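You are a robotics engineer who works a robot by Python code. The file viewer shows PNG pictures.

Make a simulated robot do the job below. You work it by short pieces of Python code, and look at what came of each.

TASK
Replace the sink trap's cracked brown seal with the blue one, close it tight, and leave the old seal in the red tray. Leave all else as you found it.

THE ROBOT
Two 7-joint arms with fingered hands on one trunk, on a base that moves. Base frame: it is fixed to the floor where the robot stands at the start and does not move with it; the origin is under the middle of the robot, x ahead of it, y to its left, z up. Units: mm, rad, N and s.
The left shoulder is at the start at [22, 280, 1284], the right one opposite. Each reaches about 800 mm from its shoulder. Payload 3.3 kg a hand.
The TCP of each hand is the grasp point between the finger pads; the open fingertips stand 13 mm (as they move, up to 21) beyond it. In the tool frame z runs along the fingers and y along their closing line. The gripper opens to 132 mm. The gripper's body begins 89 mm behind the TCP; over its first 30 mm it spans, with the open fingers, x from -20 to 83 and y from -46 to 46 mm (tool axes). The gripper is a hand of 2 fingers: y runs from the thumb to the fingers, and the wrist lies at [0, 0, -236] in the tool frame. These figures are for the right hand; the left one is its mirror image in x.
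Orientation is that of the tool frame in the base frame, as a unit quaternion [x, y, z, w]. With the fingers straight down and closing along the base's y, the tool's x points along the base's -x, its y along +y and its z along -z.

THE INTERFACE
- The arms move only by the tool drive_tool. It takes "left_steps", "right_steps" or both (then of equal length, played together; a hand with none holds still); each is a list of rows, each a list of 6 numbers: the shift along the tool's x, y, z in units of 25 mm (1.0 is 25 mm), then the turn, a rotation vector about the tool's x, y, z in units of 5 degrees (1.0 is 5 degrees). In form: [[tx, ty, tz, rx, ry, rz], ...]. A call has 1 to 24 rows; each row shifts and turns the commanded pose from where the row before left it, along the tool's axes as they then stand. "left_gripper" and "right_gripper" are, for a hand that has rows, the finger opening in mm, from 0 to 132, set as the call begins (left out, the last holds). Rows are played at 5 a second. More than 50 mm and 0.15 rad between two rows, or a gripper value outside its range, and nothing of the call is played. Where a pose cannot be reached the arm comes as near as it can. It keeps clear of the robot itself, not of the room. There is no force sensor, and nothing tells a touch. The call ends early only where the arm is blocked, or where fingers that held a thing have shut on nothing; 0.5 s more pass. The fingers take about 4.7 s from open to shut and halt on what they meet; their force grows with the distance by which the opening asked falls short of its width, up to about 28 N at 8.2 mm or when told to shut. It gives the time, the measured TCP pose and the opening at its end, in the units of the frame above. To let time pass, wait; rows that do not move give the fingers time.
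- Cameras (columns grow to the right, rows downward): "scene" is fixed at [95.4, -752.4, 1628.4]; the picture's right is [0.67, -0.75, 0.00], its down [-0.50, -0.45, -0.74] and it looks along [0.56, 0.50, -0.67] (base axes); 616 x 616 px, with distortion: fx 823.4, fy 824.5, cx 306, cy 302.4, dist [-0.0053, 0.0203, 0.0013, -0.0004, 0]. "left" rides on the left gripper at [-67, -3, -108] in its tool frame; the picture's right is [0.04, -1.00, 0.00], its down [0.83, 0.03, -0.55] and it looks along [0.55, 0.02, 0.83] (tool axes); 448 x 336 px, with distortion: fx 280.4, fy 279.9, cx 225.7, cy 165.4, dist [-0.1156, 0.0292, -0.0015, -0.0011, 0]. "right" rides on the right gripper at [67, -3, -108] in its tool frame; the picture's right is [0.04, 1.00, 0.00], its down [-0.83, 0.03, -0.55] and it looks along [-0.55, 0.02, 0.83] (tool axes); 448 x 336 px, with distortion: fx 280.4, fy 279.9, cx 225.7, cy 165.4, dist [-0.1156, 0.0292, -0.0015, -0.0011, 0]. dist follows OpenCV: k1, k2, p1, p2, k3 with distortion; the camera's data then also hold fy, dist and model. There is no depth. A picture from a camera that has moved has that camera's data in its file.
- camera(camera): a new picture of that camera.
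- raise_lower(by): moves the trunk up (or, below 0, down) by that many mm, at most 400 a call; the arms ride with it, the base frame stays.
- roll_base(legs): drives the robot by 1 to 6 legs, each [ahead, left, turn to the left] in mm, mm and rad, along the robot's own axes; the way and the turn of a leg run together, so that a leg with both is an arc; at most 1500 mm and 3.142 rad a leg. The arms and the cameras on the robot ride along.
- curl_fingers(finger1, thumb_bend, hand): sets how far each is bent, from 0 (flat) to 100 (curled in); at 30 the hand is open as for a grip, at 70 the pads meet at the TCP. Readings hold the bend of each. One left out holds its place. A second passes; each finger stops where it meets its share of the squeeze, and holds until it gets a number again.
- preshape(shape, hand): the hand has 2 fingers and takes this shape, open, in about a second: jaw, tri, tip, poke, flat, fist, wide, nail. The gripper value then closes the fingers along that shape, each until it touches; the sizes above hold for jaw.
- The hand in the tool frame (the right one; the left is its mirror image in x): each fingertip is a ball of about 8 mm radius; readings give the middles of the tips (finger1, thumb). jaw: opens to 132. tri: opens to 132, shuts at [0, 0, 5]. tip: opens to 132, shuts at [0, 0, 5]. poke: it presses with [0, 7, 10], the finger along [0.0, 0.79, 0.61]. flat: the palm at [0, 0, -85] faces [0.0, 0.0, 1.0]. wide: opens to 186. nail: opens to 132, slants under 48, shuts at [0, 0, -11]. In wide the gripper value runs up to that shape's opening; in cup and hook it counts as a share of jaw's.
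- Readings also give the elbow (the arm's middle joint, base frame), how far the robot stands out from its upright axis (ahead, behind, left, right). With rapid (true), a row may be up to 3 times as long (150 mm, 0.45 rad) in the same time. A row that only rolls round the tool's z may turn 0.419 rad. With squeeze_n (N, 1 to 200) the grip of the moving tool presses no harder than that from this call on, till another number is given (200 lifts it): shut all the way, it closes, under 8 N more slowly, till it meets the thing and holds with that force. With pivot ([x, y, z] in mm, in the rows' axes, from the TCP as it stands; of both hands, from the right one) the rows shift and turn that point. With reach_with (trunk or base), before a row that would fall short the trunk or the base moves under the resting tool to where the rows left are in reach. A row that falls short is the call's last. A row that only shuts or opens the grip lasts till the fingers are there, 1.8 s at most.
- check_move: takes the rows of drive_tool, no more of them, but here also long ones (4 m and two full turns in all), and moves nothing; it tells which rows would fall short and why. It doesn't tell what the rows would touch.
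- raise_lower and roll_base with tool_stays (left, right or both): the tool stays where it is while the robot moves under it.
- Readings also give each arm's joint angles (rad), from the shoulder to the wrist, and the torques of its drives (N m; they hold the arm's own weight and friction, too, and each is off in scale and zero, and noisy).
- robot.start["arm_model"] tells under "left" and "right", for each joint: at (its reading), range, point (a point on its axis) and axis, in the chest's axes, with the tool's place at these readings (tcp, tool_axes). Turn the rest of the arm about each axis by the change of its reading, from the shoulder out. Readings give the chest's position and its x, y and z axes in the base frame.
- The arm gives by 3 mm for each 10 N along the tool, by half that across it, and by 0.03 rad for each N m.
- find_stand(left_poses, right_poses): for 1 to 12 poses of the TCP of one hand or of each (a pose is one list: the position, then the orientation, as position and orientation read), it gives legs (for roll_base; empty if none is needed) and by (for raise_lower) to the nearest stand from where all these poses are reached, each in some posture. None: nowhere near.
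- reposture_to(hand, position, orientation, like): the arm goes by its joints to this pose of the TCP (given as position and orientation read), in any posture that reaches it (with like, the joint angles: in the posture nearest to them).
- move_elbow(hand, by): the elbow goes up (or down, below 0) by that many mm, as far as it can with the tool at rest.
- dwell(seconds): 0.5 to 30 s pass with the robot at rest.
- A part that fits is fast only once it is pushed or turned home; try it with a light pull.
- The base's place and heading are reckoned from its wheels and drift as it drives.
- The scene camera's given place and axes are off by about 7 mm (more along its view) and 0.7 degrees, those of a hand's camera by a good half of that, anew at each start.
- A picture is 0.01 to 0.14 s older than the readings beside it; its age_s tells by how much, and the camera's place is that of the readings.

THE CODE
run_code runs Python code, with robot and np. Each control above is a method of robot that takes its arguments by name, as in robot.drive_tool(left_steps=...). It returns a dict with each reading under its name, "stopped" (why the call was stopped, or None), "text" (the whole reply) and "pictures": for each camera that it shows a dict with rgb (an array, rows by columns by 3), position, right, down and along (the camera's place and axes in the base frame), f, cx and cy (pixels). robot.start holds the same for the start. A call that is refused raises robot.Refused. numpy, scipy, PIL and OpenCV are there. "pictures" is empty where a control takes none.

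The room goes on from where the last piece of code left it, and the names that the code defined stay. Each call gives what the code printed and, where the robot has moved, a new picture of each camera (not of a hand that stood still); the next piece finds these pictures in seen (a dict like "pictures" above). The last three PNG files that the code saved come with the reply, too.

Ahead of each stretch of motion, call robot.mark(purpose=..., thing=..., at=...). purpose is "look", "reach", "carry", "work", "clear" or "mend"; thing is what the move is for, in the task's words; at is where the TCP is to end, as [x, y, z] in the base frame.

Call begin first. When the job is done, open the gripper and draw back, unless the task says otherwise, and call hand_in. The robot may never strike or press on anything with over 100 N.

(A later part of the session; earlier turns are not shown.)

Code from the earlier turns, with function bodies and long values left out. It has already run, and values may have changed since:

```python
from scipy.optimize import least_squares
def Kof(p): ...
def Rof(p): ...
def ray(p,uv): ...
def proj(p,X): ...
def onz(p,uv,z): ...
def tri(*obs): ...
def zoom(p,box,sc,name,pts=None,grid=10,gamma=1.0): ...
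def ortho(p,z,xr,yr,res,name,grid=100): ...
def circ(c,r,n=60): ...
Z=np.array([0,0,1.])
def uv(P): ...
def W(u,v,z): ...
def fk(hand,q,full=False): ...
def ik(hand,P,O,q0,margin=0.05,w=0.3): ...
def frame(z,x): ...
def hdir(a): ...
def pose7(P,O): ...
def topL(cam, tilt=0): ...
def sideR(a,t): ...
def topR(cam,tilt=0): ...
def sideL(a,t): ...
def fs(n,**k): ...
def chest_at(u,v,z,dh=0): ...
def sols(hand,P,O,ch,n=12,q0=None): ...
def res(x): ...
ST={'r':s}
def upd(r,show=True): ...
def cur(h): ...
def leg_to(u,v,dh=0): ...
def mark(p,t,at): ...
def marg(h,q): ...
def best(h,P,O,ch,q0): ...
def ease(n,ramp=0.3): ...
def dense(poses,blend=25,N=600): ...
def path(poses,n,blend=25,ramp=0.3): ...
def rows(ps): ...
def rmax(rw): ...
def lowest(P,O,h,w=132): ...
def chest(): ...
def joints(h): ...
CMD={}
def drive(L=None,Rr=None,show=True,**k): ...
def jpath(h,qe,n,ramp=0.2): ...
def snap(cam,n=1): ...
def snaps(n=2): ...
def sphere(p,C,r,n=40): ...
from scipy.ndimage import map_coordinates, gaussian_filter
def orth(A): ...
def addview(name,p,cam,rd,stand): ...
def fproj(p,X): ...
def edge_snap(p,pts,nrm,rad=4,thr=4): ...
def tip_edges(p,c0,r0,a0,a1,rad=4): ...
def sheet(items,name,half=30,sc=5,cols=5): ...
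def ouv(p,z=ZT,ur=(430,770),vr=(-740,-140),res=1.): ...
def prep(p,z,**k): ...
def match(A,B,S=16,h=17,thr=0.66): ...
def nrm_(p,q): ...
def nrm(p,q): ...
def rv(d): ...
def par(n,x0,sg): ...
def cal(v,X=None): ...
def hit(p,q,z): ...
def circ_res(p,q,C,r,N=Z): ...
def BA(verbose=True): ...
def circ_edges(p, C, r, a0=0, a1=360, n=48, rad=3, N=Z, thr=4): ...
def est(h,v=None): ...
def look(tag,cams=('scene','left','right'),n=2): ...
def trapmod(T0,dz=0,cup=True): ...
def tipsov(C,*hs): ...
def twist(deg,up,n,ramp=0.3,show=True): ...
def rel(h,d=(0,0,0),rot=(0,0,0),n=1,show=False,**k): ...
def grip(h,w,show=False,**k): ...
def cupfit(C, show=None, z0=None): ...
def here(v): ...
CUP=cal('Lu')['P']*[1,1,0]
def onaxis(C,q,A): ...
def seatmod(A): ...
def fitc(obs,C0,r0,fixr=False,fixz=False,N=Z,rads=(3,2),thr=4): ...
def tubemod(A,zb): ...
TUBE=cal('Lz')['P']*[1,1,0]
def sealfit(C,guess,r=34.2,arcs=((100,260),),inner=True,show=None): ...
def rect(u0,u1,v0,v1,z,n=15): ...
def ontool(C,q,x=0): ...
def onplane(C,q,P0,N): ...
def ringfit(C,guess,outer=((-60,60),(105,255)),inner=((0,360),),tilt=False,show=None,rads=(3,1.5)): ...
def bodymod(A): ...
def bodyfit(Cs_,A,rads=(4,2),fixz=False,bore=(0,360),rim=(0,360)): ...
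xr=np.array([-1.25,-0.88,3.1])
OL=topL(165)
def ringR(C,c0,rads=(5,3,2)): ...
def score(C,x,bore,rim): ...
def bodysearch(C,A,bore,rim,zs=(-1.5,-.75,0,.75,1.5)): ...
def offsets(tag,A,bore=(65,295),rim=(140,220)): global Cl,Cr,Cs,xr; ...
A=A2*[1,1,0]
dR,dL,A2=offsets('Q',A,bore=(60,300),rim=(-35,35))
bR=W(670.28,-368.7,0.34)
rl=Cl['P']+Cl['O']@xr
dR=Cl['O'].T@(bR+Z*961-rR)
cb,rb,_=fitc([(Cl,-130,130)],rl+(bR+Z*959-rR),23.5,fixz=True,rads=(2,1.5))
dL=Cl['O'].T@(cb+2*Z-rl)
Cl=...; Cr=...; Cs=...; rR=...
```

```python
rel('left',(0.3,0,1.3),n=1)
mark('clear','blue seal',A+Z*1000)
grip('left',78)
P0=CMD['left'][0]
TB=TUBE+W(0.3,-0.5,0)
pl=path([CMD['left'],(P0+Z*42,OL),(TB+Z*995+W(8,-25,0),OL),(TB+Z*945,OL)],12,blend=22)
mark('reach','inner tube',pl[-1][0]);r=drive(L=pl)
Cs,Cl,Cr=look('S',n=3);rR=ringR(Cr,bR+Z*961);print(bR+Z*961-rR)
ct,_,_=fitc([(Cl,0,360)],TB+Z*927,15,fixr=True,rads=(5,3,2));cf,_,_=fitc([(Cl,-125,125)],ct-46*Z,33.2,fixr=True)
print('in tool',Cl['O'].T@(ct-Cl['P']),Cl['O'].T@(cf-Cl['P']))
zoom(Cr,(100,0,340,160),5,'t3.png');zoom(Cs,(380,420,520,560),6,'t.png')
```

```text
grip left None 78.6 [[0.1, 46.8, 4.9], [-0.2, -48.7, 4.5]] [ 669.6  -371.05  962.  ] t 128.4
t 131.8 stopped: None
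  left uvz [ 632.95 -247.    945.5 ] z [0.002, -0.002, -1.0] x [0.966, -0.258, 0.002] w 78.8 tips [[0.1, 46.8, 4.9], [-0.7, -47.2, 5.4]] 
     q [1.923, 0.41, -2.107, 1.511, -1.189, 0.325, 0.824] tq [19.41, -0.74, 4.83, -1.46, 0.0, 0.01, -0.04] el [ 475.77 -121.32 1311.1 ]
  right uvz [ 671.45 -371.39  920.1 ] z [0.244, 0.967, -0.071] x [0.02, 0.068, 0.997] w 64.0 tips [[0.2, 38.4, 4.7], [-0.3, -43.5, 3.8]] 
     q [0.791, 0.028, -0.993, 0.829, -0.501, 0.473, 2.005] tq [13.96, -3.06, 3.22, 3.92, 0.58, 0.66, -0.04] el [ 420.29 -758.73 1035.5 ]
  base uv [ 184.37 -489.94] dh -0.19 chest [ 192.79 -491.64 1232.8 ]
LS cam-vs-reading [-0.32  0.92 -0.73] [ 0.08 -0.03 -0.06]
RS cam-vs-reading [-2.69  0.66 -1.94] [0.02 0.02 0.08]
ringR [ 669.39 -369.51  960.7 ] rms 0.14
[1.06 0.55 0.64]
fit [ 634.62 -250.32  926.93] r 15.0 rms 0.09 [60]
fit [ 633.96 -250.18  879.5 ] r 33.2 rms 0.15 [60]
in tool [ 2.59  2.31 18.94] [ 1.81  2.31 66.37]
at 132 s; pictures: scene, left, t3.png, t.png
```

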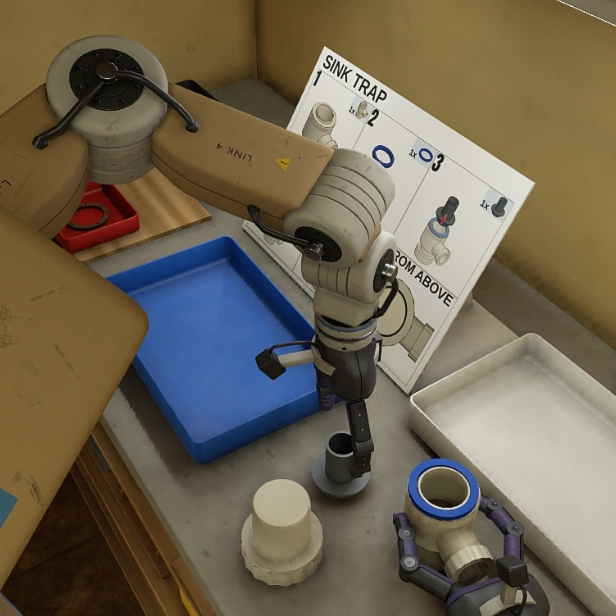

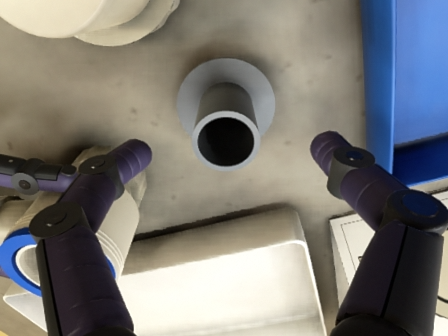

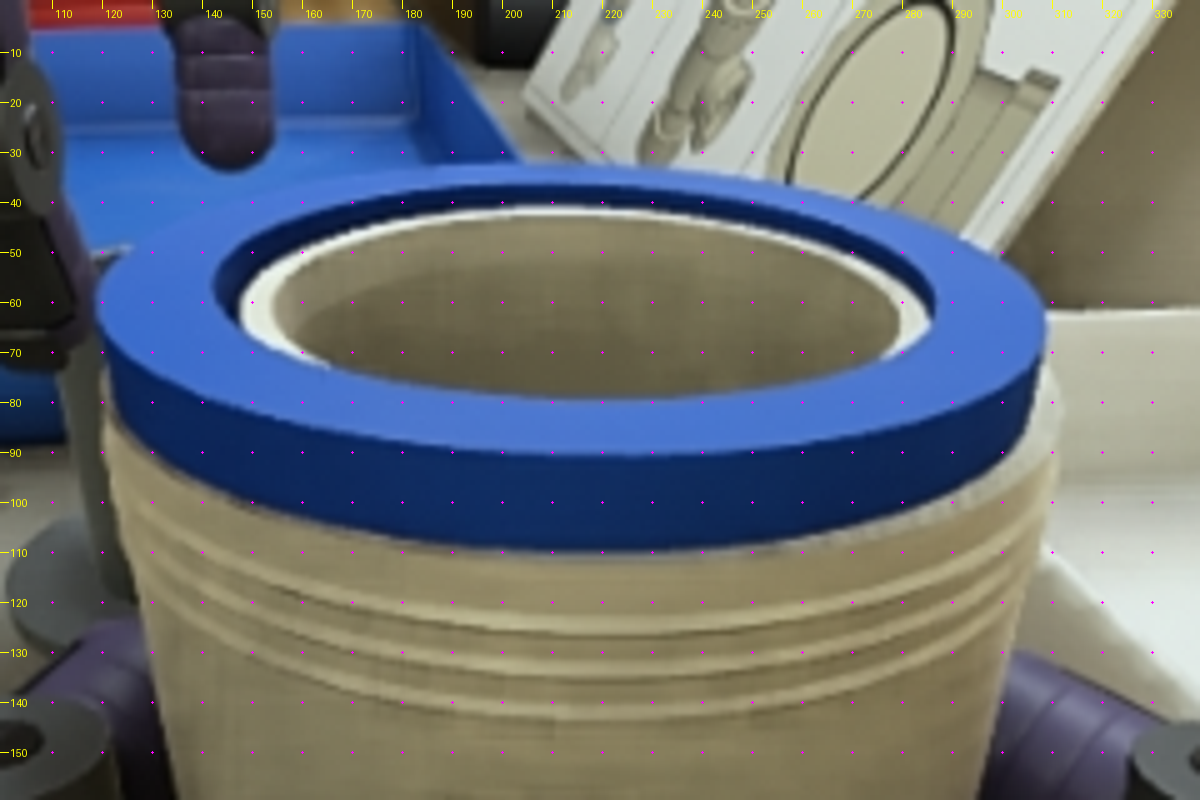

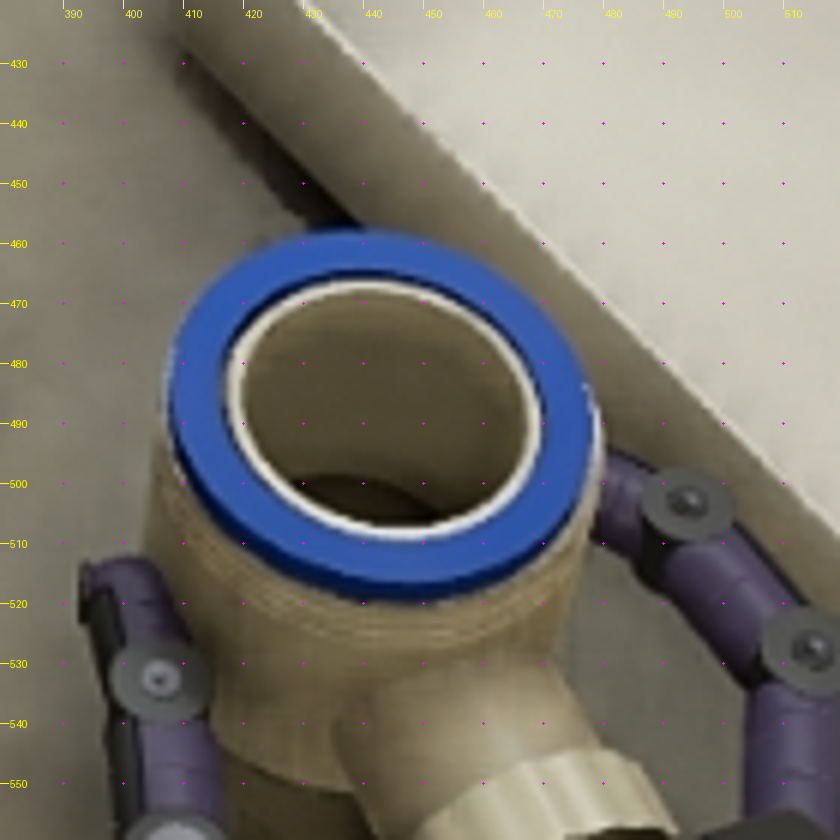

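```python
mark('reach','inner tube',ct*[1,1,0]+Z*907.5)
rel('left',(2.1,2.4,38.3),n=6,left_gripper=46,squeeze_n=20)
def tubefit(C,g=(0,0,-19.3)):
    ct,_,_=fitc([(C,0,360)],C['P']+C['O']@np.array(g),15,fixr=True,rads=(5,3,2));cf,_,_=fitc([(C,-85,85)],ct-46.5*Z,33.2,fixr=True,fixz=True)
    a,b=C['O'].T@(ct-C['P']),C['O'].T@(cf-C['P']);print('tube in tool',a,b);return a,b
Cl,=look('T',('left',));a,b=tubefit(Cl)
rel('left',((a[0]+b[0])/2,(a[1]+b[1])/2,0),left_gripper=0);grip('left',0)
Cl,=look('U',('left',));a,b=tubefit(Cl);tubefit(cal('Lx'));tubefit(cal('Ly'))
A=W(669.8,-369.0,0)
P0,O0=here('LU')
pl=path([(P0,O0),(P0*[1,1,0]+Z*1010,OL),(A+Z*1035+W(-12,40,0),OL),(A+Z*1030,OL),(A+Z*1013,OL)],15,blend=18)
if 28<ST['r']['left_grip_width']<36:
    mark('carry','inner tube',pl[-1][0]);r=drive(L=pl)
    Cs,Cl,Cr=look('V');a,b=tubefit(Cl)
    zoom(Cr,(100,0,340,160),5,'t3.png');zoom(Cl,(130,20,330,230),5,'t2.png')
```

```text
LT cam-vs-reading [ 0.33  1.76 -2.33] [-0.02  0.05 -0.06]
fit [ 628.71 -249.76  932.3 ] r 15.0 rms 0.98 [36]
fit [ 628.58 -249.91  885.8 ] r 33.2 rms 0.67 [31]
tube in tool [ -5.    -0.57 -26.45] [-5.23 -0.47 20.05]
grip left None 31.1 [[-0.6, 23.4, 4.6], [0.0, -21.2, 4.1]] [ 629.07 -249.16  907.  ] t 134.8
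LU cam-vs-reading [-0.64  1.52  0.29] [0.12 0.04 0.  ]
fit [ 630.04 -250.11  927.82] r 15.0 rms 1.07 [16]
fit [ 629.89 -249.38  881.32] r 33.2 rms 0.62 [38]
tube in tool [  1.56  -0.09 -20.96] [ 1.09 -0.77 25.54]
fit [ 670.51 -369.9  1012.08] r 15.0 rms 0.11 [60]
fit [ 669.25 -369.5   965.58] r 33.2 rms 0.63 [55]
tube in tool [  0.27   0.99 -19.47] [-0.92  0.97 27.03]
fit [ 670.48 -371.05 1040.87] r 15.0 rms 0.08 [60]
fit [ 669.46 -370.42  994.37] r 33.2 rms 0.89 [57]
tube in tool [  0.26   0.82 -19.34] [-0.78  0.51 27.16]
t 138.8 stopped: None
  left uvz [ 670.69 -368.48 1011.8 ] z [-0.002, -0.002, -1.0] x [0.966, -0.26, -0.001] w 31.1 tips [[-0.6, 23.4, 4.6], [0.0, -21.2, 4.1]] 
     q [2.009, -0.073, -2.199, 1.0, -1.23, 0.698, 0.805] tq [20.64, 2.13, 3.31, -2.25, 0.05, -0.03, -0.04] el [ 477.87 -258.66 1339.6 ]
  right uvz [ 671.54 -372.5   918.5 ] z [0.244, 0.967, -0.069] x [0.02, 0.066, 0.998] w 63.7 tips [[0.2, 38.4, 4.7], [-0.3, -43.5, 3.8]] 
     q [0.792, 0.026, -0.997, 0.822, -0.499, 0.478, 2.004] tq [13.76, -2.5, 3.4, 4.42, 0.63, 0.67, -0.04] el [ 420.02 -756.94 1037.4 ]
  base uv [ 184.37 -489.94] dh -0.19 chest [ 192.87 -493.89 1235.3 ]
LV cam-vs-reading [ 0.39  0.95 -1.28] [ 0.06  0.15 -0.09]
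RV cam-vs-reading [-1.09  0.45 -1.44] [ 0.05 -0.05  0.06]
fit [ 668.83 -367.88 1036.2 ] r 15.0 rms 0.31 [15]
fit [ 670.1  -367.68  989.7 ] r 33.2 rms 0.55 [28]
tube in tool [ -2.14  -0.53 -23.76] [-0.96 -1.14 22.74]
at 139 s; pictures: scene, left, t3.png, t2.png
```

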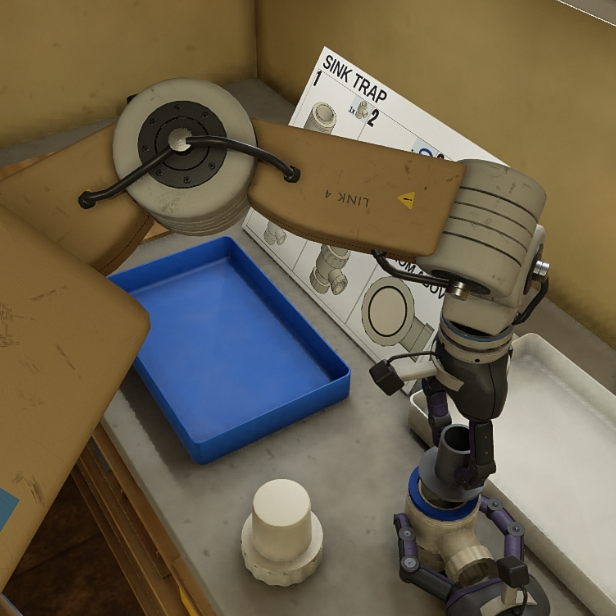

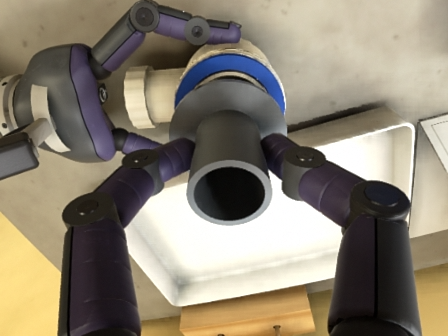

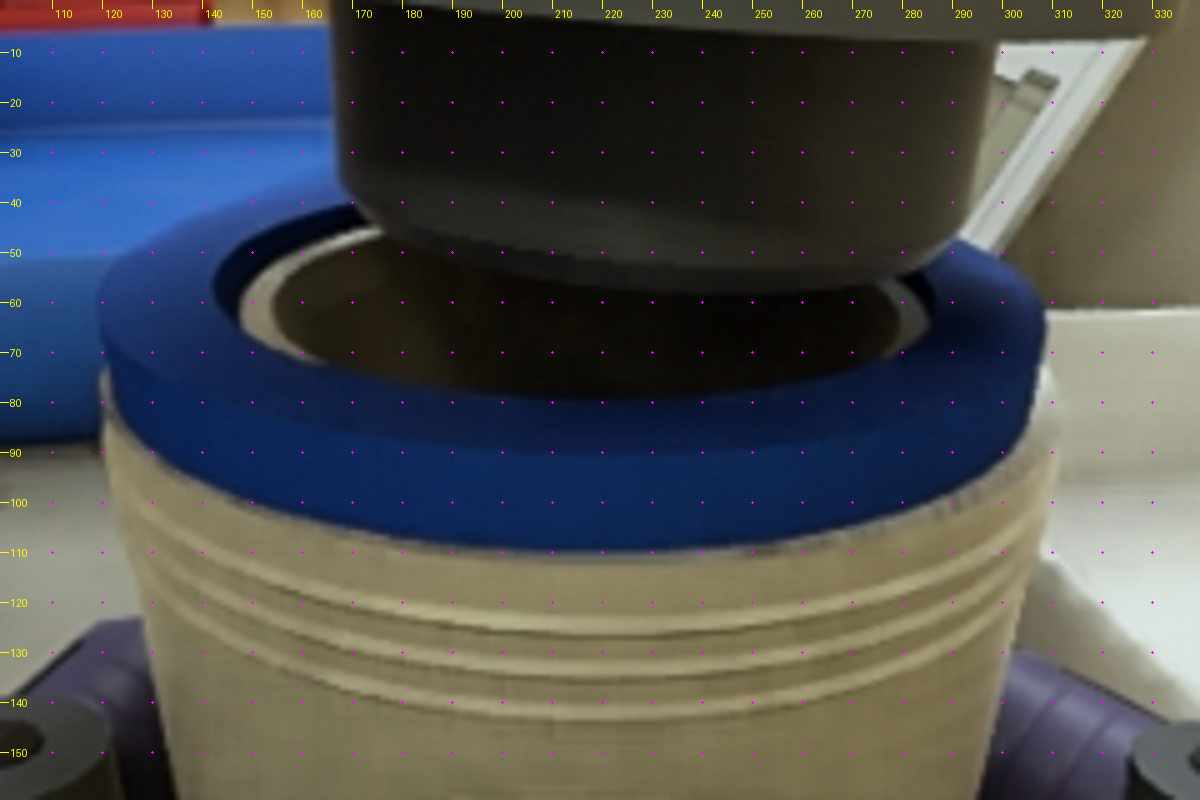

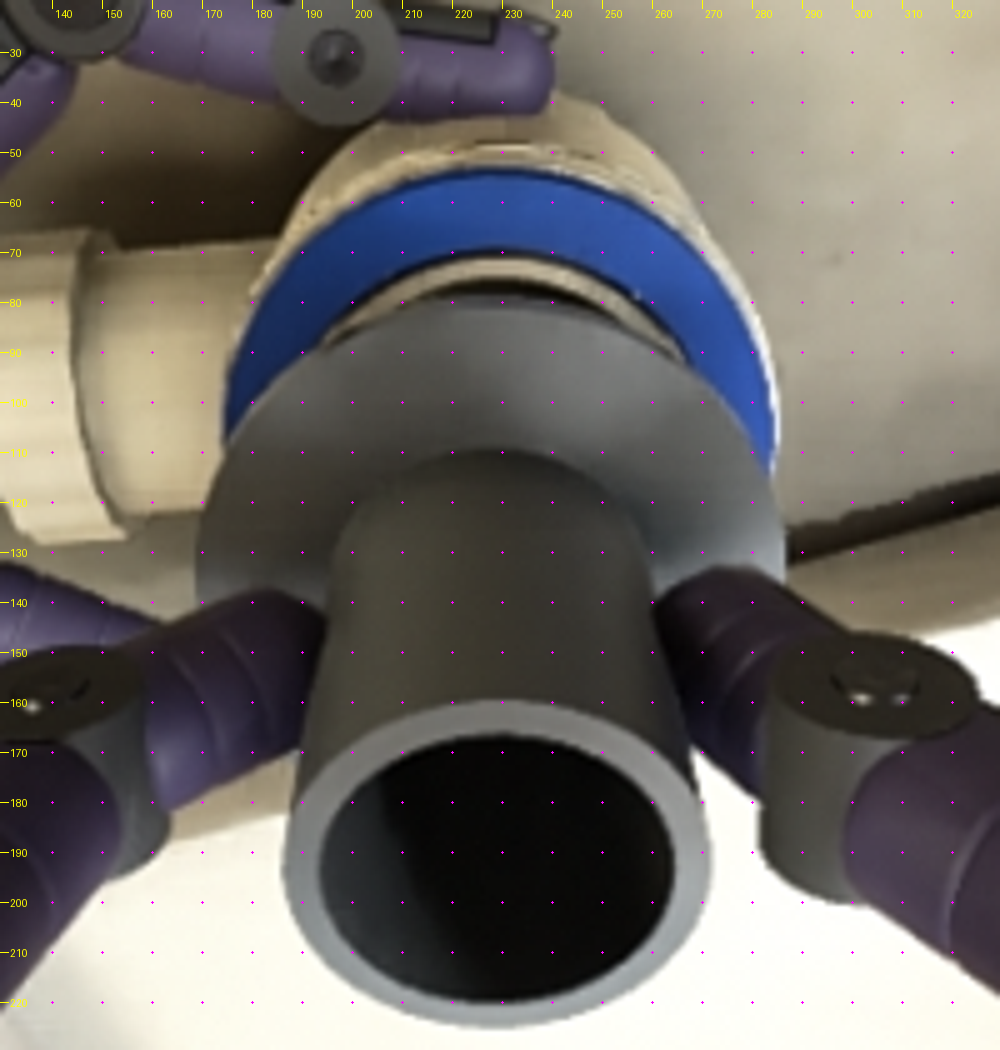

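```python
a,b=tubefit(Cl,(6.3,0.8,-19.5));tubefit(cal('LU'),(6.3,0.8,-19.5))
def sil(C,rowsL,colL,rowsR,colR,rad=4):
    eL=edge_snap(C,np.c_[colL,rowsL],np.tile([1.,0],(len(rowsL),1)),rad);eR=edge_snap(C,np.c_[colR,rowsR],np.tile([1.,0],(len(rowsR),1)),rad);return eL,eR
eL,eR=sil(Cr,np.linspace(4,32,15),np.linspace(165.5,167.5,15),np.linspace(10,38,15),np.linspace(298.5,295,15))
bR=bodyfit([Cr],A,bore=(75,130),rim=(-75,75),rads=(2,1.5));rR=ringR(Cr,A+Z*961)
ed=np.vstack([eL,eR]);D=nrm(Cr,ed)@Rof(Cr);ax=Cl['O'][:,0];ay=Cl['O'][:,1]
def f(y):
    c0=Cl['P']+Cl['O']@np.array([y[0],b[1],40]);N=rv(ay*y[1])@Z;n=np.cross(D,N);return np.abs(n@(c0-Cr['position']))/np.linalg.norm(n,axis=1)-y[2]
rr=least_squares(f,[6,0,22.5],loss='soft_l1',f_scale=.1);print('spigot x, tilt, r',rr.x,np.std(rr.fun))
sp=Cl['P']+Cl['O']@np.array([rr.x[0],b[1],40]);print('to go by R',Cl['O'].T@(bR+Z*953-sp),'vs seal',Cl['O'].T@(rR-sp))
cs,_,_=fitc([(Cl,-75,75)],A+Z*961,34.2,fixr=True,fixz=True);print('seal in L tool',Cl['O'].T@(cs-Cl['P']))
```

```text
fit [ 677.28 -371.69 1032.23] r 15.0 rms 0.39 [60]
fit [ 675.19 -371.44  985.73] r 33.2 rms 0.28 [48]
tube in tool [  7.     0.95 -19.79] [ 4.92  1.16 26.71]
fit [ 634.73 -252.5   926.76] r 15.0 rms 0.28 [60]
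fit [ 632.95 -252.19  880.26] r 33.2 rms 0.16 [58]
tube in tool [  6.7    1.01 -19.89] [ 4.77  1.16 26.61]
body ['RV'] [ 670.08 -368.3    -0.96] rms 0.32
ringR [ 669.47 -370.26  959.85] rms 0.11
spigot x, tilt, r [ 4.63 -1.43 22.26] 0.05512660693890956
to go by R [-5.45 -1.78 20.4 ] vs seal [-5.53  0.3  12.6 ]
fit [ 668.25 -368.48  961.  ] r 34.2 rms 0.32 [43]
seal in L tool [-2.54  0.05 51.44]
at 139 s; pictures: none, as the robot has not moved
```

```python
mark('carry','inner tube',A-OL[:,0]*5.5+Z*992)
rel('left',(-6.3,-0.9,2.5),(0,1.3,0),n=3)
Cs,Cl,Cr=look('W')
eL,eR=sil(Cr,np.linspace(18,42,12),np.linspace(150.5,152.5,12),np.linspace(22,46,12),np.linspace(281.5,279.5,12),6)
bR=bodyfit([Cr],A,bore=(75,130),rim=(-75,75),rads=(2,1.5))
D=nrm(Cr,np.vstack([eL,eR]))@Rof(Cr);n=np.cross(D,Z);dd=(n@(bR-Cr['position']))/np.linalg.norm(n,axis=1);dl,dr=np.median(dd[:len(eL)]),np.median(dd[len(eL):]);print(dl,dr)
ex=(abs(dl)-abs(dr))/2
a,b=tubefit(Cl,(6.8,0.9,-19.7));cs,_,_=fitc([(Cl,-75,75)],A+Z*961,34.2,fixr=True,fixz=True);ey=(Cl['O'].T@(cs-Cl['P']))[1]-b[1];print('ex,ey',ex,ey)
zoom(Cr,(100,0,340,160),5,'t2.png')
if abs(ex)<1.5 and abs(ey)<1.5 and abs(abs(dl)+abs(dr)-44.6)<1.5:
    P,O=CMD['left'];P1=P+O@np.array([ex,ey,0])
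    r=drive(L=path([(P,O),(P1-Z*3,O),(P1-Z*18.5,O)],6,blend=1.5))
    Cs,Cl,Cr=look('X');zoom(Cr,(100,0,340,160),5,'t3.png')
```

```text
LW cam-vs-reading [-0.09  0.93  0.73] [ 0.03  0.02 -0.01]
RW cam-vs-reading [0.35 0.46 0.08] [-0.05  0.02  0.08]
body ['RW'] [ 670.34 -368.     -0.64] rms 0.26
23.483522368727193 -22.413212317664588
fit [ 670.1  -367.92 1029.78] r 15.0 rms 0.17 [60]
fit [ 668.65 -367.97  983.28] r 33.2 rms 0.59 [48]
tube in tool [  6.61   0.92 -20.33] [ 4.36  1.4  26.13]
fit [ 667.97 -369.52  961.  ] r 34.2 rms 0.28 [60]
ex,ey 0.5351550255313029 1.6933758629081277
at 140 s; pictures: scene, left, t2.png
```

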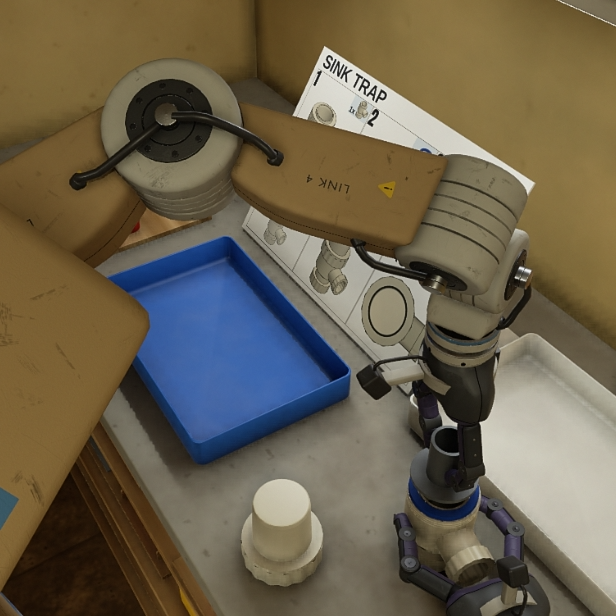

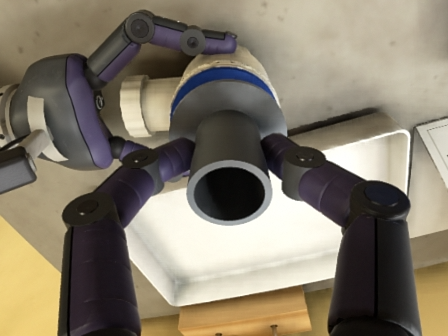

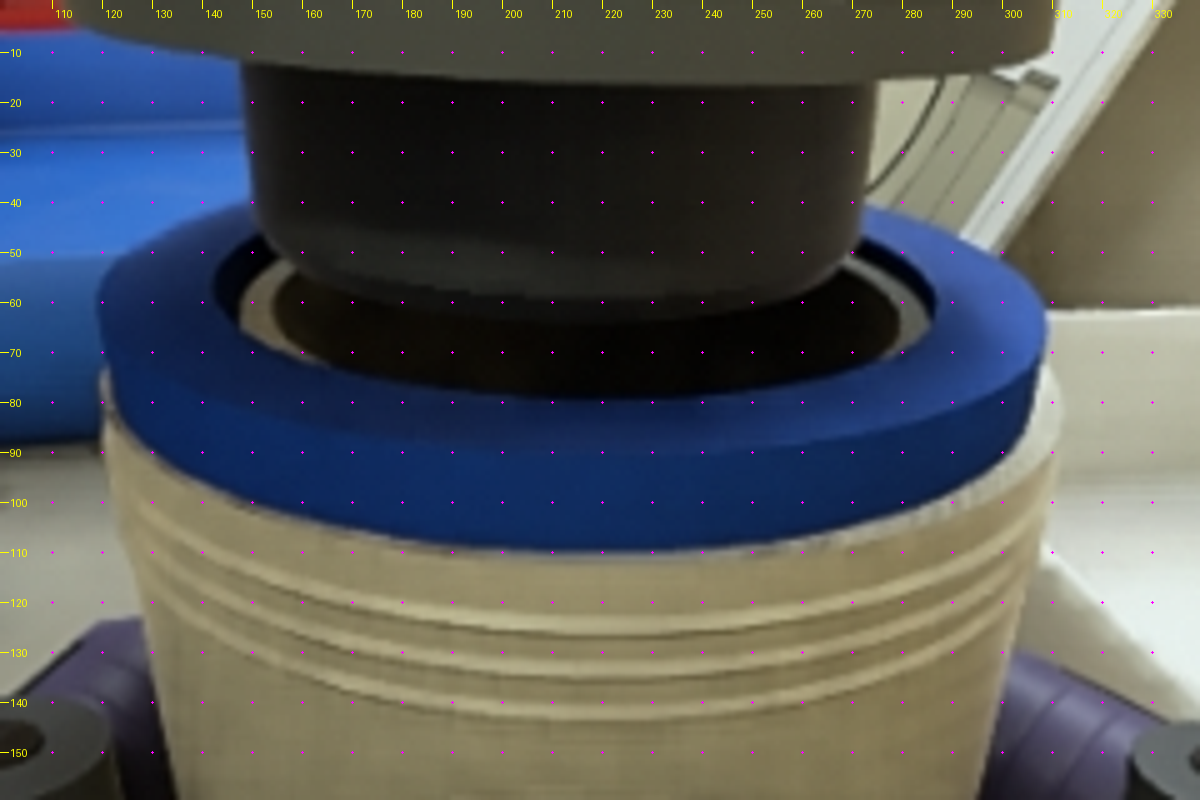

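```python
def spig(Cr,cL,cR,r0,r1):
    eL,eR=sil(Cr,np.linspace(r0,r1,12),np.linspace(cL-1,cL+1,12),np.linspace(r0+3,r1+1,12),np.linspace(cR+1.5,cR-1.5,12),6)
    bR=bodyfit([Cr],A,bore=(75,130),rim=(-75,75),rads=(2,1.5))
    D=nrm(Cr,np.vstack([eL,eR]))@Rof(Cr);n=np.cross(D,Z);dd=(n@(bR-Cr['position']))/np.linalg.norm(n,axis=1);dl,dr=np.median(dd[:len(eL)]),np.median(dd[len(eL):]);print('edges',dl,dr);return (abs(dl)-abs(dr))/2
ex=spig(Cr,149,273,18,38);print(ex)
P,O=CMD['left'];P1=P+O@np.array([ex,1.6,0])
r=drive(L=path([(P,O),(P1-Z*2,O),(P1-Z*6,O)],3,blend=1.0),show=False)
Cs,Cl,Cr=look('X');zoom(Cr,(100,0,340,160),5,'t3.png');print(ST['r']['left_joint torques'],uv(Cl['P']))
ex=spig(Cr,154,280,33,48)
a,b=tubefit(Cl,(6.8,0.9,-19.7));cs,_,_=fitc([(Cl,-70,70)],A+Z*961,34.2,fixr=True,fixz=True);ey=(Cl['O'].T@(cs-Cl['P']))[1]-b[1];print('ex,ey',ex,ey)
```

```text
body ['RW'] [ 670.34 -368.     -0.64] rms 0.26
edges 23.485733760765555 -20.428467305520517
1.5286332276225192
LX cam-vs-reading [-0.69  0.98 -0.09] [ 0.06 -0.06 -0.06]
RX cam-vs-reading [0.36 0.47 0.08] [-0.06  0.02  0.07]
[19.86, 2.07, 3.79, -1.95, 0.17, -0.07, -0.03] [ 665.35 -367.26 1003.74]
body ['RX'] [ 670.36 -368.57   -0.34] rms 0.24
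edges 22.439639475048345 -21.77821227614252
fit [ 671.13 -369.79 1024.19] r 15.0 rms 0.19 [60]
fit [ 669.77 -369.7   977.69] r 33.2 rms 0.81 [48]
tube in tool [  6.6    0.92 -20.33] [ 4.43  1.25 26.13]
fit [ 668.05 -369.47  961.  ] r 34.2 rms 0.58 [38]
ex,ey 0.33071359945291334 0.2399992385197871
at 141 s; pictures: scene, left, t3.png
```

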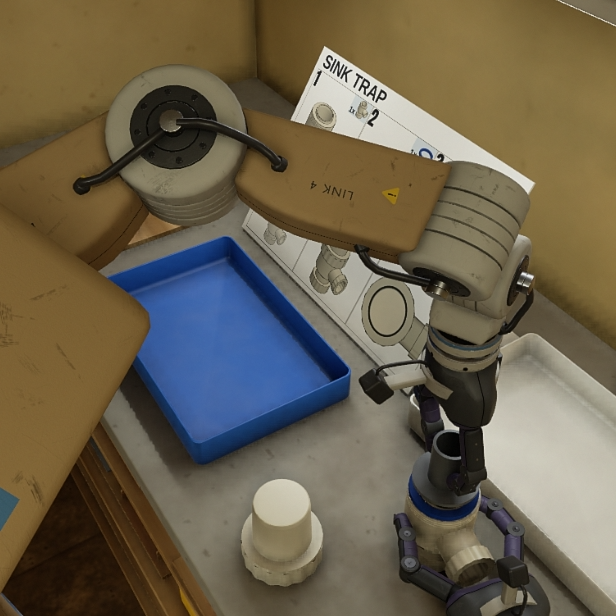

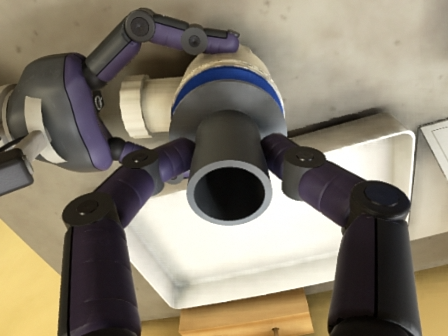

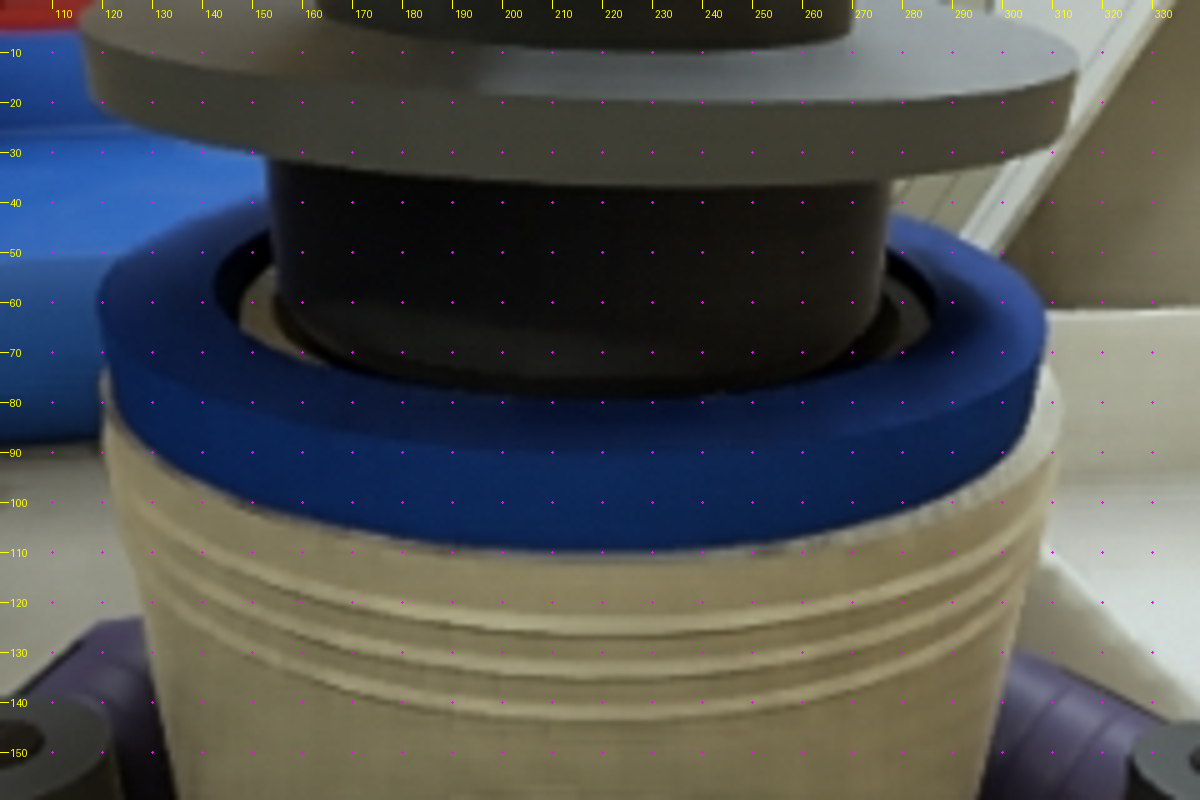

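```python
P,O=CMD['left'];P1=P+O@np.array([0.35,0,0])
r=drive(L=path([(P,O),(P1-Z*14.0,O)],5),show=False);print(ST['r']['left_joint torques'],uv(cur('left')[0]))
Cr,=look('Y',('right',));cf,_,_=fitc([(Cr,25,125),(Cr,235,335)],A+Z*964.5,33.2,fixr=True,rads=(5,3,2));zoom(Cr,(100,0,340,160),5,'t2.png')
if abs(cf[2]-964.3)<1.5:
    mark('clear','inner tube',A+Z*1045)
    grip('left',52)
    P,O=CMD['left'];CP=CUP+W(1.5,-1,0)
    pl=path([(P,O),(P+Z*58,OL),(W(580,-315,1040),OL),(CP+Z*1005,OL),(CP+Z*962,OL)],13,blend=25)
    mark('reach','sink trap cup',pl[-1][0]);r=drive(L=pl,left_gripper=76,squeeze_n=200)
    Cs,Cl,Cr=look('Z');cf,_,_=fitc([(Cr,-125,125)],A+Z*964.5,33.2,fixr=True,rads=(5,3,2));zoom(Cr,(100,0,340,160),5,'t3.png')
    zoom(Cl,(120,0,340,220),4,'t.png',proj(Cl,trapmod(CP,-82)[120:]))
```

```text
[19.0, 1.02, 3.4, -2.12, 0.42, -0.04, -0.1] [ 664.7  -367.38  990.3 ]
RY cam-vs-reading [0.34 0.51 0.07] [-0.22  0.02  0.08]
fit [ 670.09 -368.98  964.  ] r 33.2 rms 0.17 [60, 58]
grip left None 52.7 [[0.3, 34.2, 5.0], [0.3, -34.6, 4.1]] [ 666.13 -367.31  989.6 ] t 143.5
t 146.6 stopped: None
  left uvz [ 531.56 -287.58  961.6 ] z [0.0, 0.0, -1.0] x [0.966, -0.258, 0.0] w 75.9 tips [[0.3, 45.9, 5.1], [-0.1, -46.5, 3.8]] 
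     q [2.033, 0.456, -2.046, 2.046, -1.152, 0.232, 1.286] tq [15.64, 0.23, 4.61, -0.68, 0.14, -0.05, -0.03] el [ 460.64 -109.09 1342.3 ]
  right uvz [ 671.32 -372.04  918.4 ] z [0.244, 0.967, -0.071] x [0.02, 0.068, 0.997] w 63.7 tips [[0.2, 38.4, 4.7], [-0.3, -43.5, 3.8]] 
     q [0.792, 0.024, -0.997, 0.82, -0.499, 0.48, 2.004] tq [14.37, -3.26, 3.37, 3.72, 0.68, 0.7, -0.02] el [ 420.02 -756.94 1037.4 ]
  base uv [ 184.37 -489.94] dh -0.19 chest [ 193.25 -491.83 1232.8 ]
LZ cam-vs-reading [0.42 0.64 0.4 ] [-0.08  0.09 -0.01]
RZ cam-vs-reading [ 0.4   0.91 -0.88] [ 0.04 -0.04 -0.02]
fit [ 669.94 -369.16  964.12] r 33.2 rms 0.11 [60]
at 147 s; pictures: scene, left, t2.png, t3.png, t.png
```

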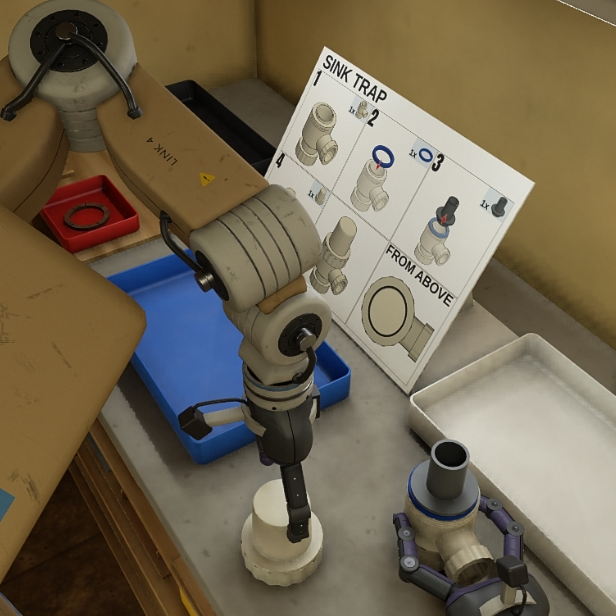

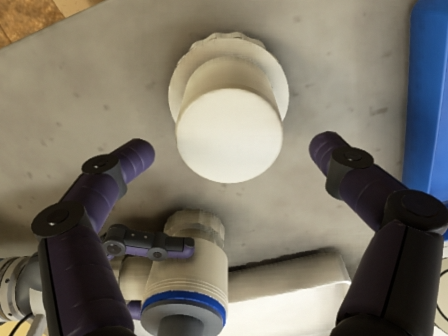

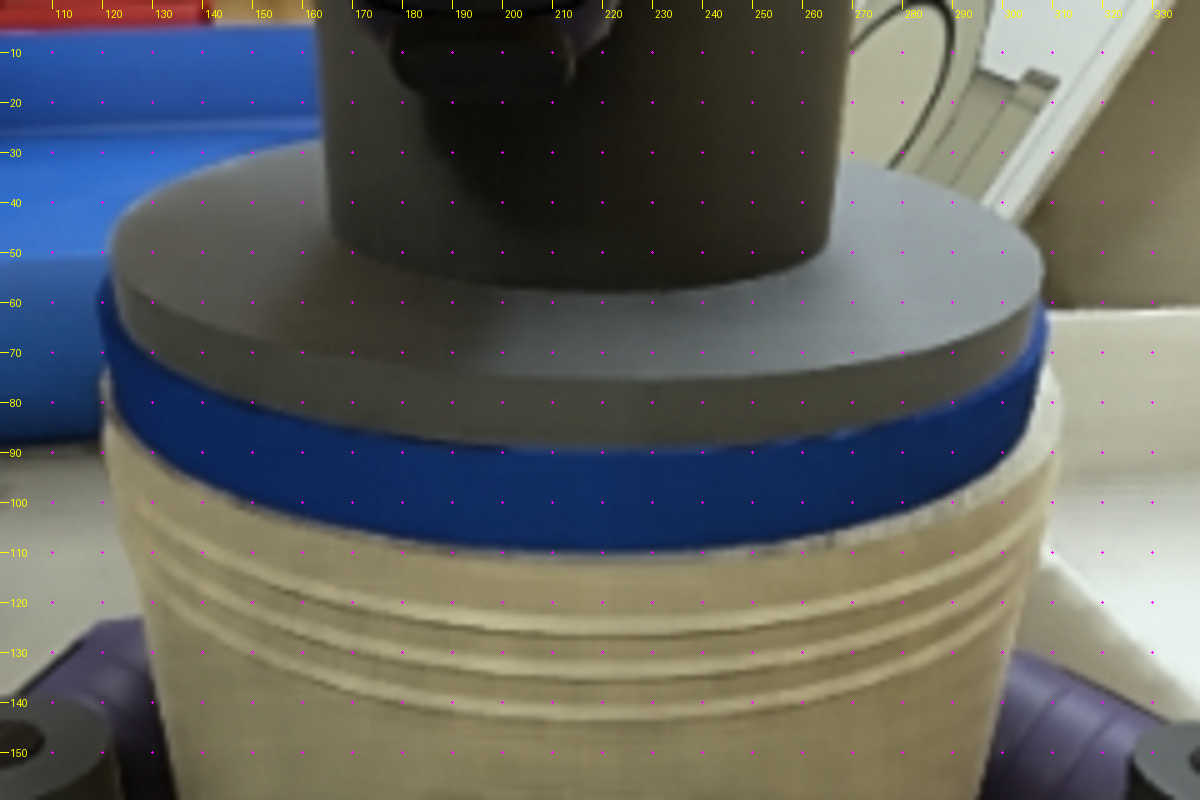

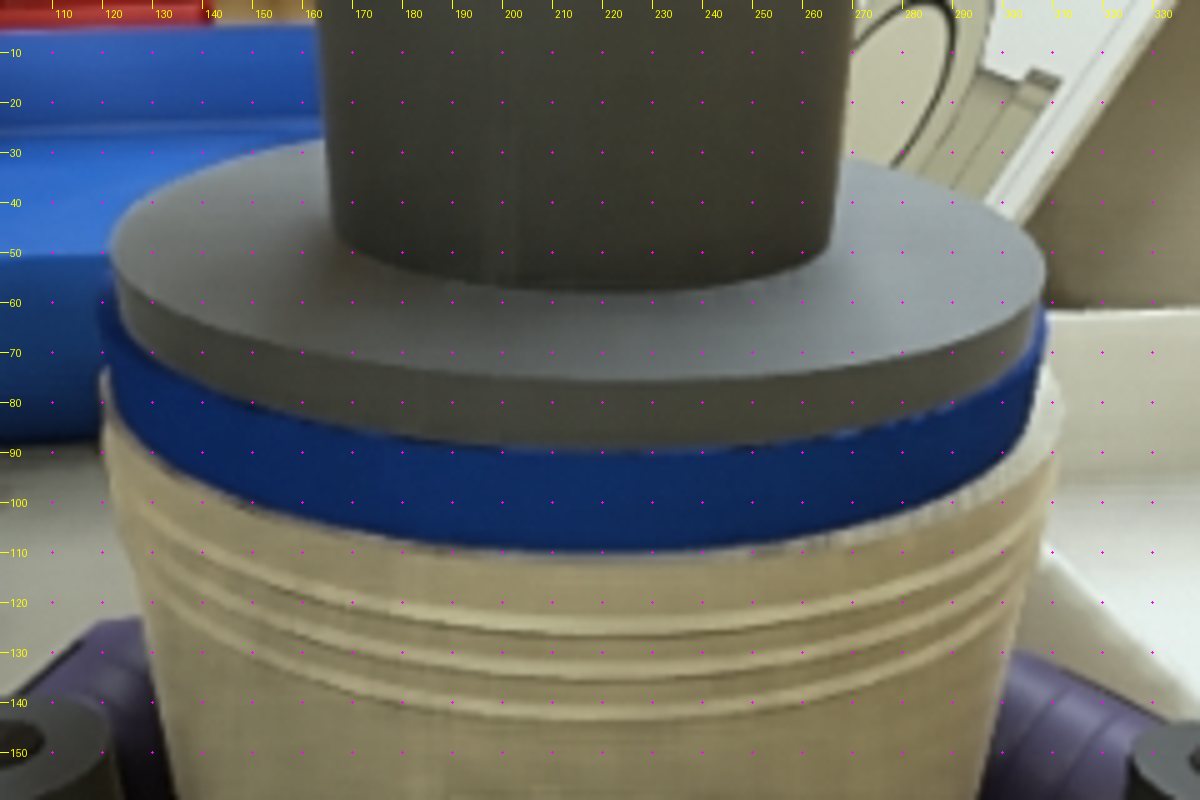

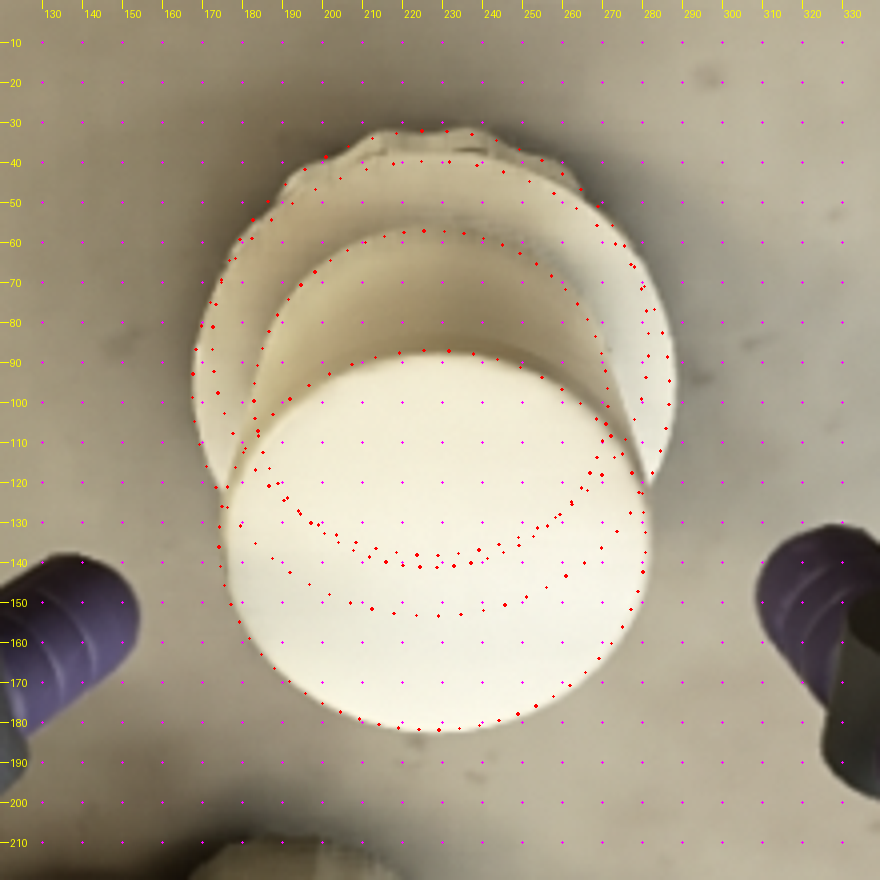

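```python
d=Cl['O'].T@(CP+Z*910-Cl['P'])+np.array([-0.4,-0.4,0]);print(d)
mark('reach','sink trap cup',CP+Z*910)
rel('left',d,n=6)
Cl,=look('a1',('left',))
def cupfit(C,g=(0,0,0),show=None):
    # offset of the cup from its nominal place in the hand (nut top 22.5 mm beyond the TCP)
    Pt,Ot=C['P'],C['O'];N=-Ot[:,2];x=np.array(g,float);S=((-32.6,28.5,100,260),(22.5,41.7,35,90),(22.5,41.7,270,325))
    for rad in(6,3,2):
        es=[circ_edges(C,Pt+Ot@(x+[0,0,z]),r,a0,a1,30,rad,N,thr=3) for z,r,a0,a1 in S]
        rr=least_squares(lambda y:np.concatenate([circ_res(C,e,Pt+Ot@(y+[0,0,s_[0]]),s_[1],N) for s_,e in zip(S,es) if len(e)]+[(y-np.array(g))*[.1,.1,1]]),x,loss='cauchy',f_scale=.5);x=rr.x
    print(C['name'],'cup offset',x,'rms',np.median(np.abs(rr.fun)).round(2),[len(e) for e in es])
    if show: zoom(C,(120,20,340,270),4,show,np.vstack([e for e in es if len(e)]))
    return x
for k in 'gijmpqstu': cupfit(cal('L'+k))
cupfit(Cl,show='t2.png')
```

```text
[ 0.44  0.67 51.4 ]
La1 cam-vs-reading [0.1  0.02 0.61] [-0.09  0.07 -0.12]
Lg cup offset [-0.63 -0.78 -0.68] rms 0.35 [30, 28, 30]
Li cup offset [-0.39 -0.65 -0.69] rms 0.36 [30, 29, 29]
Lj cup offset [-0.75 -0.75 -0.73] rms 0.34 [29, 29, 28]
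Lm cup offset [ 1.62  0.63 -1.18] rms 0.27 [26, 26, 28]
Lp cup offset [-1.07 -0.04 -1.06] rms 0.28 [30, 30, 25]
Lq cup offset [-0.72 -0.21 -0.76] rms 0.35 [30, 30, 22]
Ls cup offset [-1.03  0.4  -2.44] rms 0.46 [26, 23, 27]
Lt cup offset [-0.54  0.17 -2.21] rms 0.39 [29, 27, 23]
Lu cup offset [-0.53  0.2  -2.14] rms 0.3 [30, 25, 26]
La1 cup offset [-2.04 -1.16 -1.52] rms 0.37 [30, 26, 29]
at 149 s; pictures: scene, left, t2.png
```

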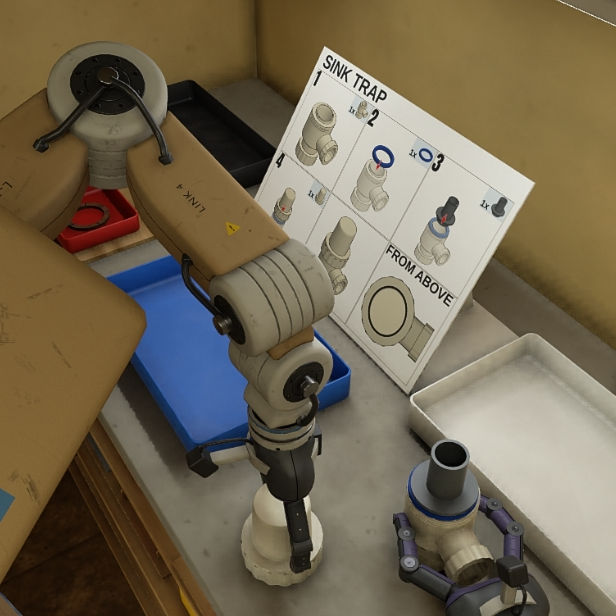

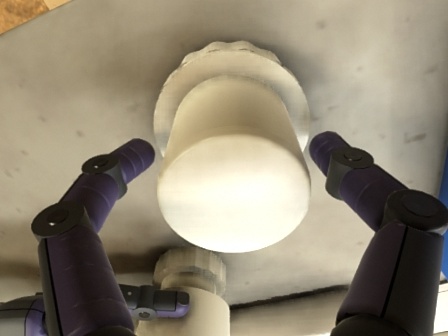

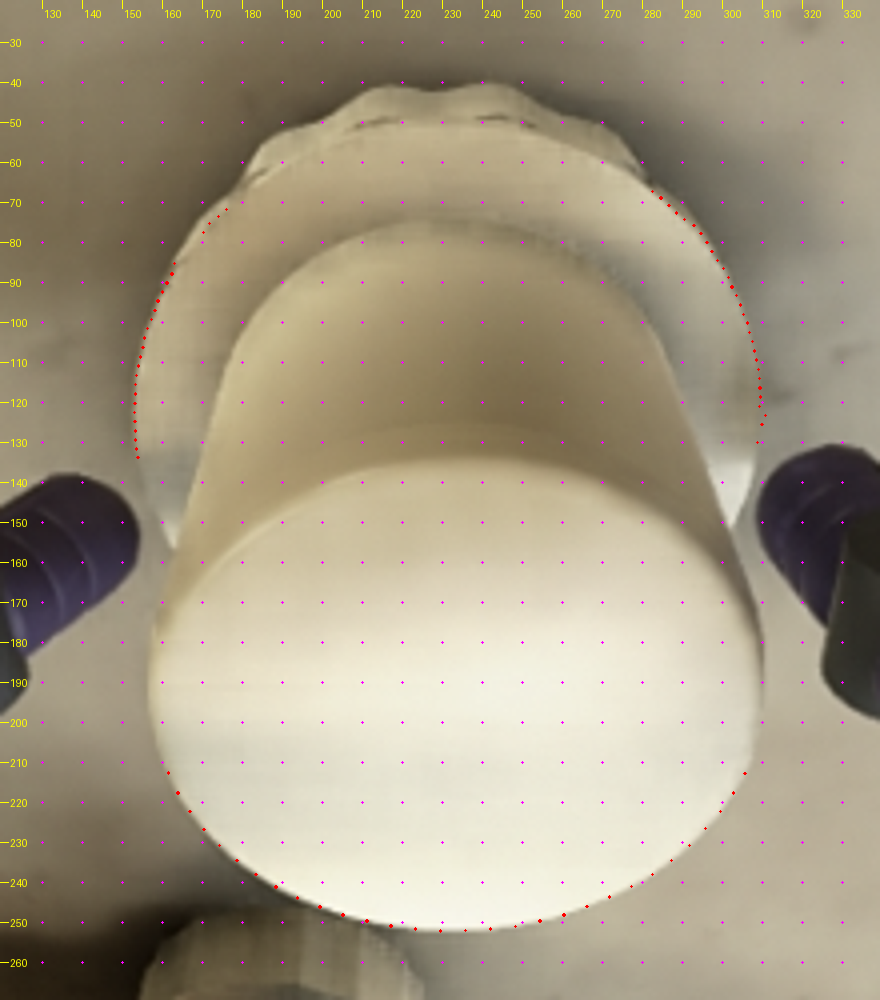

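```python
rel('left',(-1.6,-1.1,0),left_gripper=0);grip('left',0)
Cl,=look('a2',('left',));xc=cupfit(Cl,(0,0,-1.5))
A=W(670.2,-368.9,0)
P0,O0=here('La2')
pl=path([(P0,O0),(P0+Z*20,topL(167)),(P0+Z*85,topL(190)),(W(590,-325,1080),topL(235)),(A+Z*1092,topL(271)),(A+Z*1050,topL(280)),(A+Z*1018,topL(280))],24,blend=22,ramp=0.22)
print(rmax(rows(pl)));t2=robot.check_move(left_steps=rows(pl))['text'];print(t2)
if t2.startswith('every') and np.abs(xc[:2]).max()<1.5:
    mark('carry','sink trap cup',pl[-1][0]);r=drive(L=pl)
    Cs,Cl,Cr=look('a3');xc=cupfit(Cl,xc)
    zoom(Cr,(70,0,370,160),4,'t3.png');zoom(Cs,(380,390,520,560),6,'t.png')
```

```text
grip left None 53.6 [[0.3, 35.7, 5.0], [-0.1, -35.3, 4.4]] [ 531.06 -288.03  909.5 ] t 150.4
La2 cam-vs-reading [ 1.05 -0.95  0.05] [-0.13  0.04 -0.12]
La2 cup offset [ 0.22 -0.14 -1.93] rms 0.28 [30, 24, 28]
(np.float64(18.809606752230593), np.float64(0.11643816925092108))
every row is in reach
left fingertips at the last pose, as now bent (base frame): [[588.0, -532.0, 1014.0], [518.0, -526.0, 1015.0]]
t 156.5 stopped: None
  left uvz [ 672.08 -369.05 1017.8 ] z [0.001, -0.003, -1.0] x [-0.169, 0.986, -0.003] w 53.2 tips [[0.3, 35.7, 5.0], [0.2, -33.7, 4.1]] 
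     q [1.997, -0.075, -2.145, 0.956, -1.307, 0.674, 2.747] tq [20.66, 2.08, 3.25, -2.43, 0.0, -0.01, -0.04] el [ 479.44 -259.9  1332.9 ]
  right uvz [ 671.57 -372.6   918.9 ] z [0.241, 0.968, -0.07] x [0.021, 0.067, 0.998] w 63.7 tips [[0.2, 38.4, 4.7], [-0.3, -43.5, 3.8]] 
     q [0.791, 0.026, -0.997, 0.822, -0.499, 0.478, 2.004] tq [14.15, -3.38, 3.34, 3.9, 0.65, 0.7, -0.02] el [ 420.02 -756.94 1037.4 ]
  base uv [ 184.37 -489.94] dh -0.19 chest [ 192.74 -493.41 1235.  ]
La3 cam-vs-reading [ 0.29 -1.59 -0.63] [-0.09  0.1   0.02]
Ra3 cam-vs-reading [-1.62 -0.26 -0.08] [-0.17 -0.05  0.02]
La3 cup offset [ 0.18  0.23 -2.06] rms 0.26 [30, 26, 24]
at 157 s; pictures: scene, left, t3.png, t.png
```

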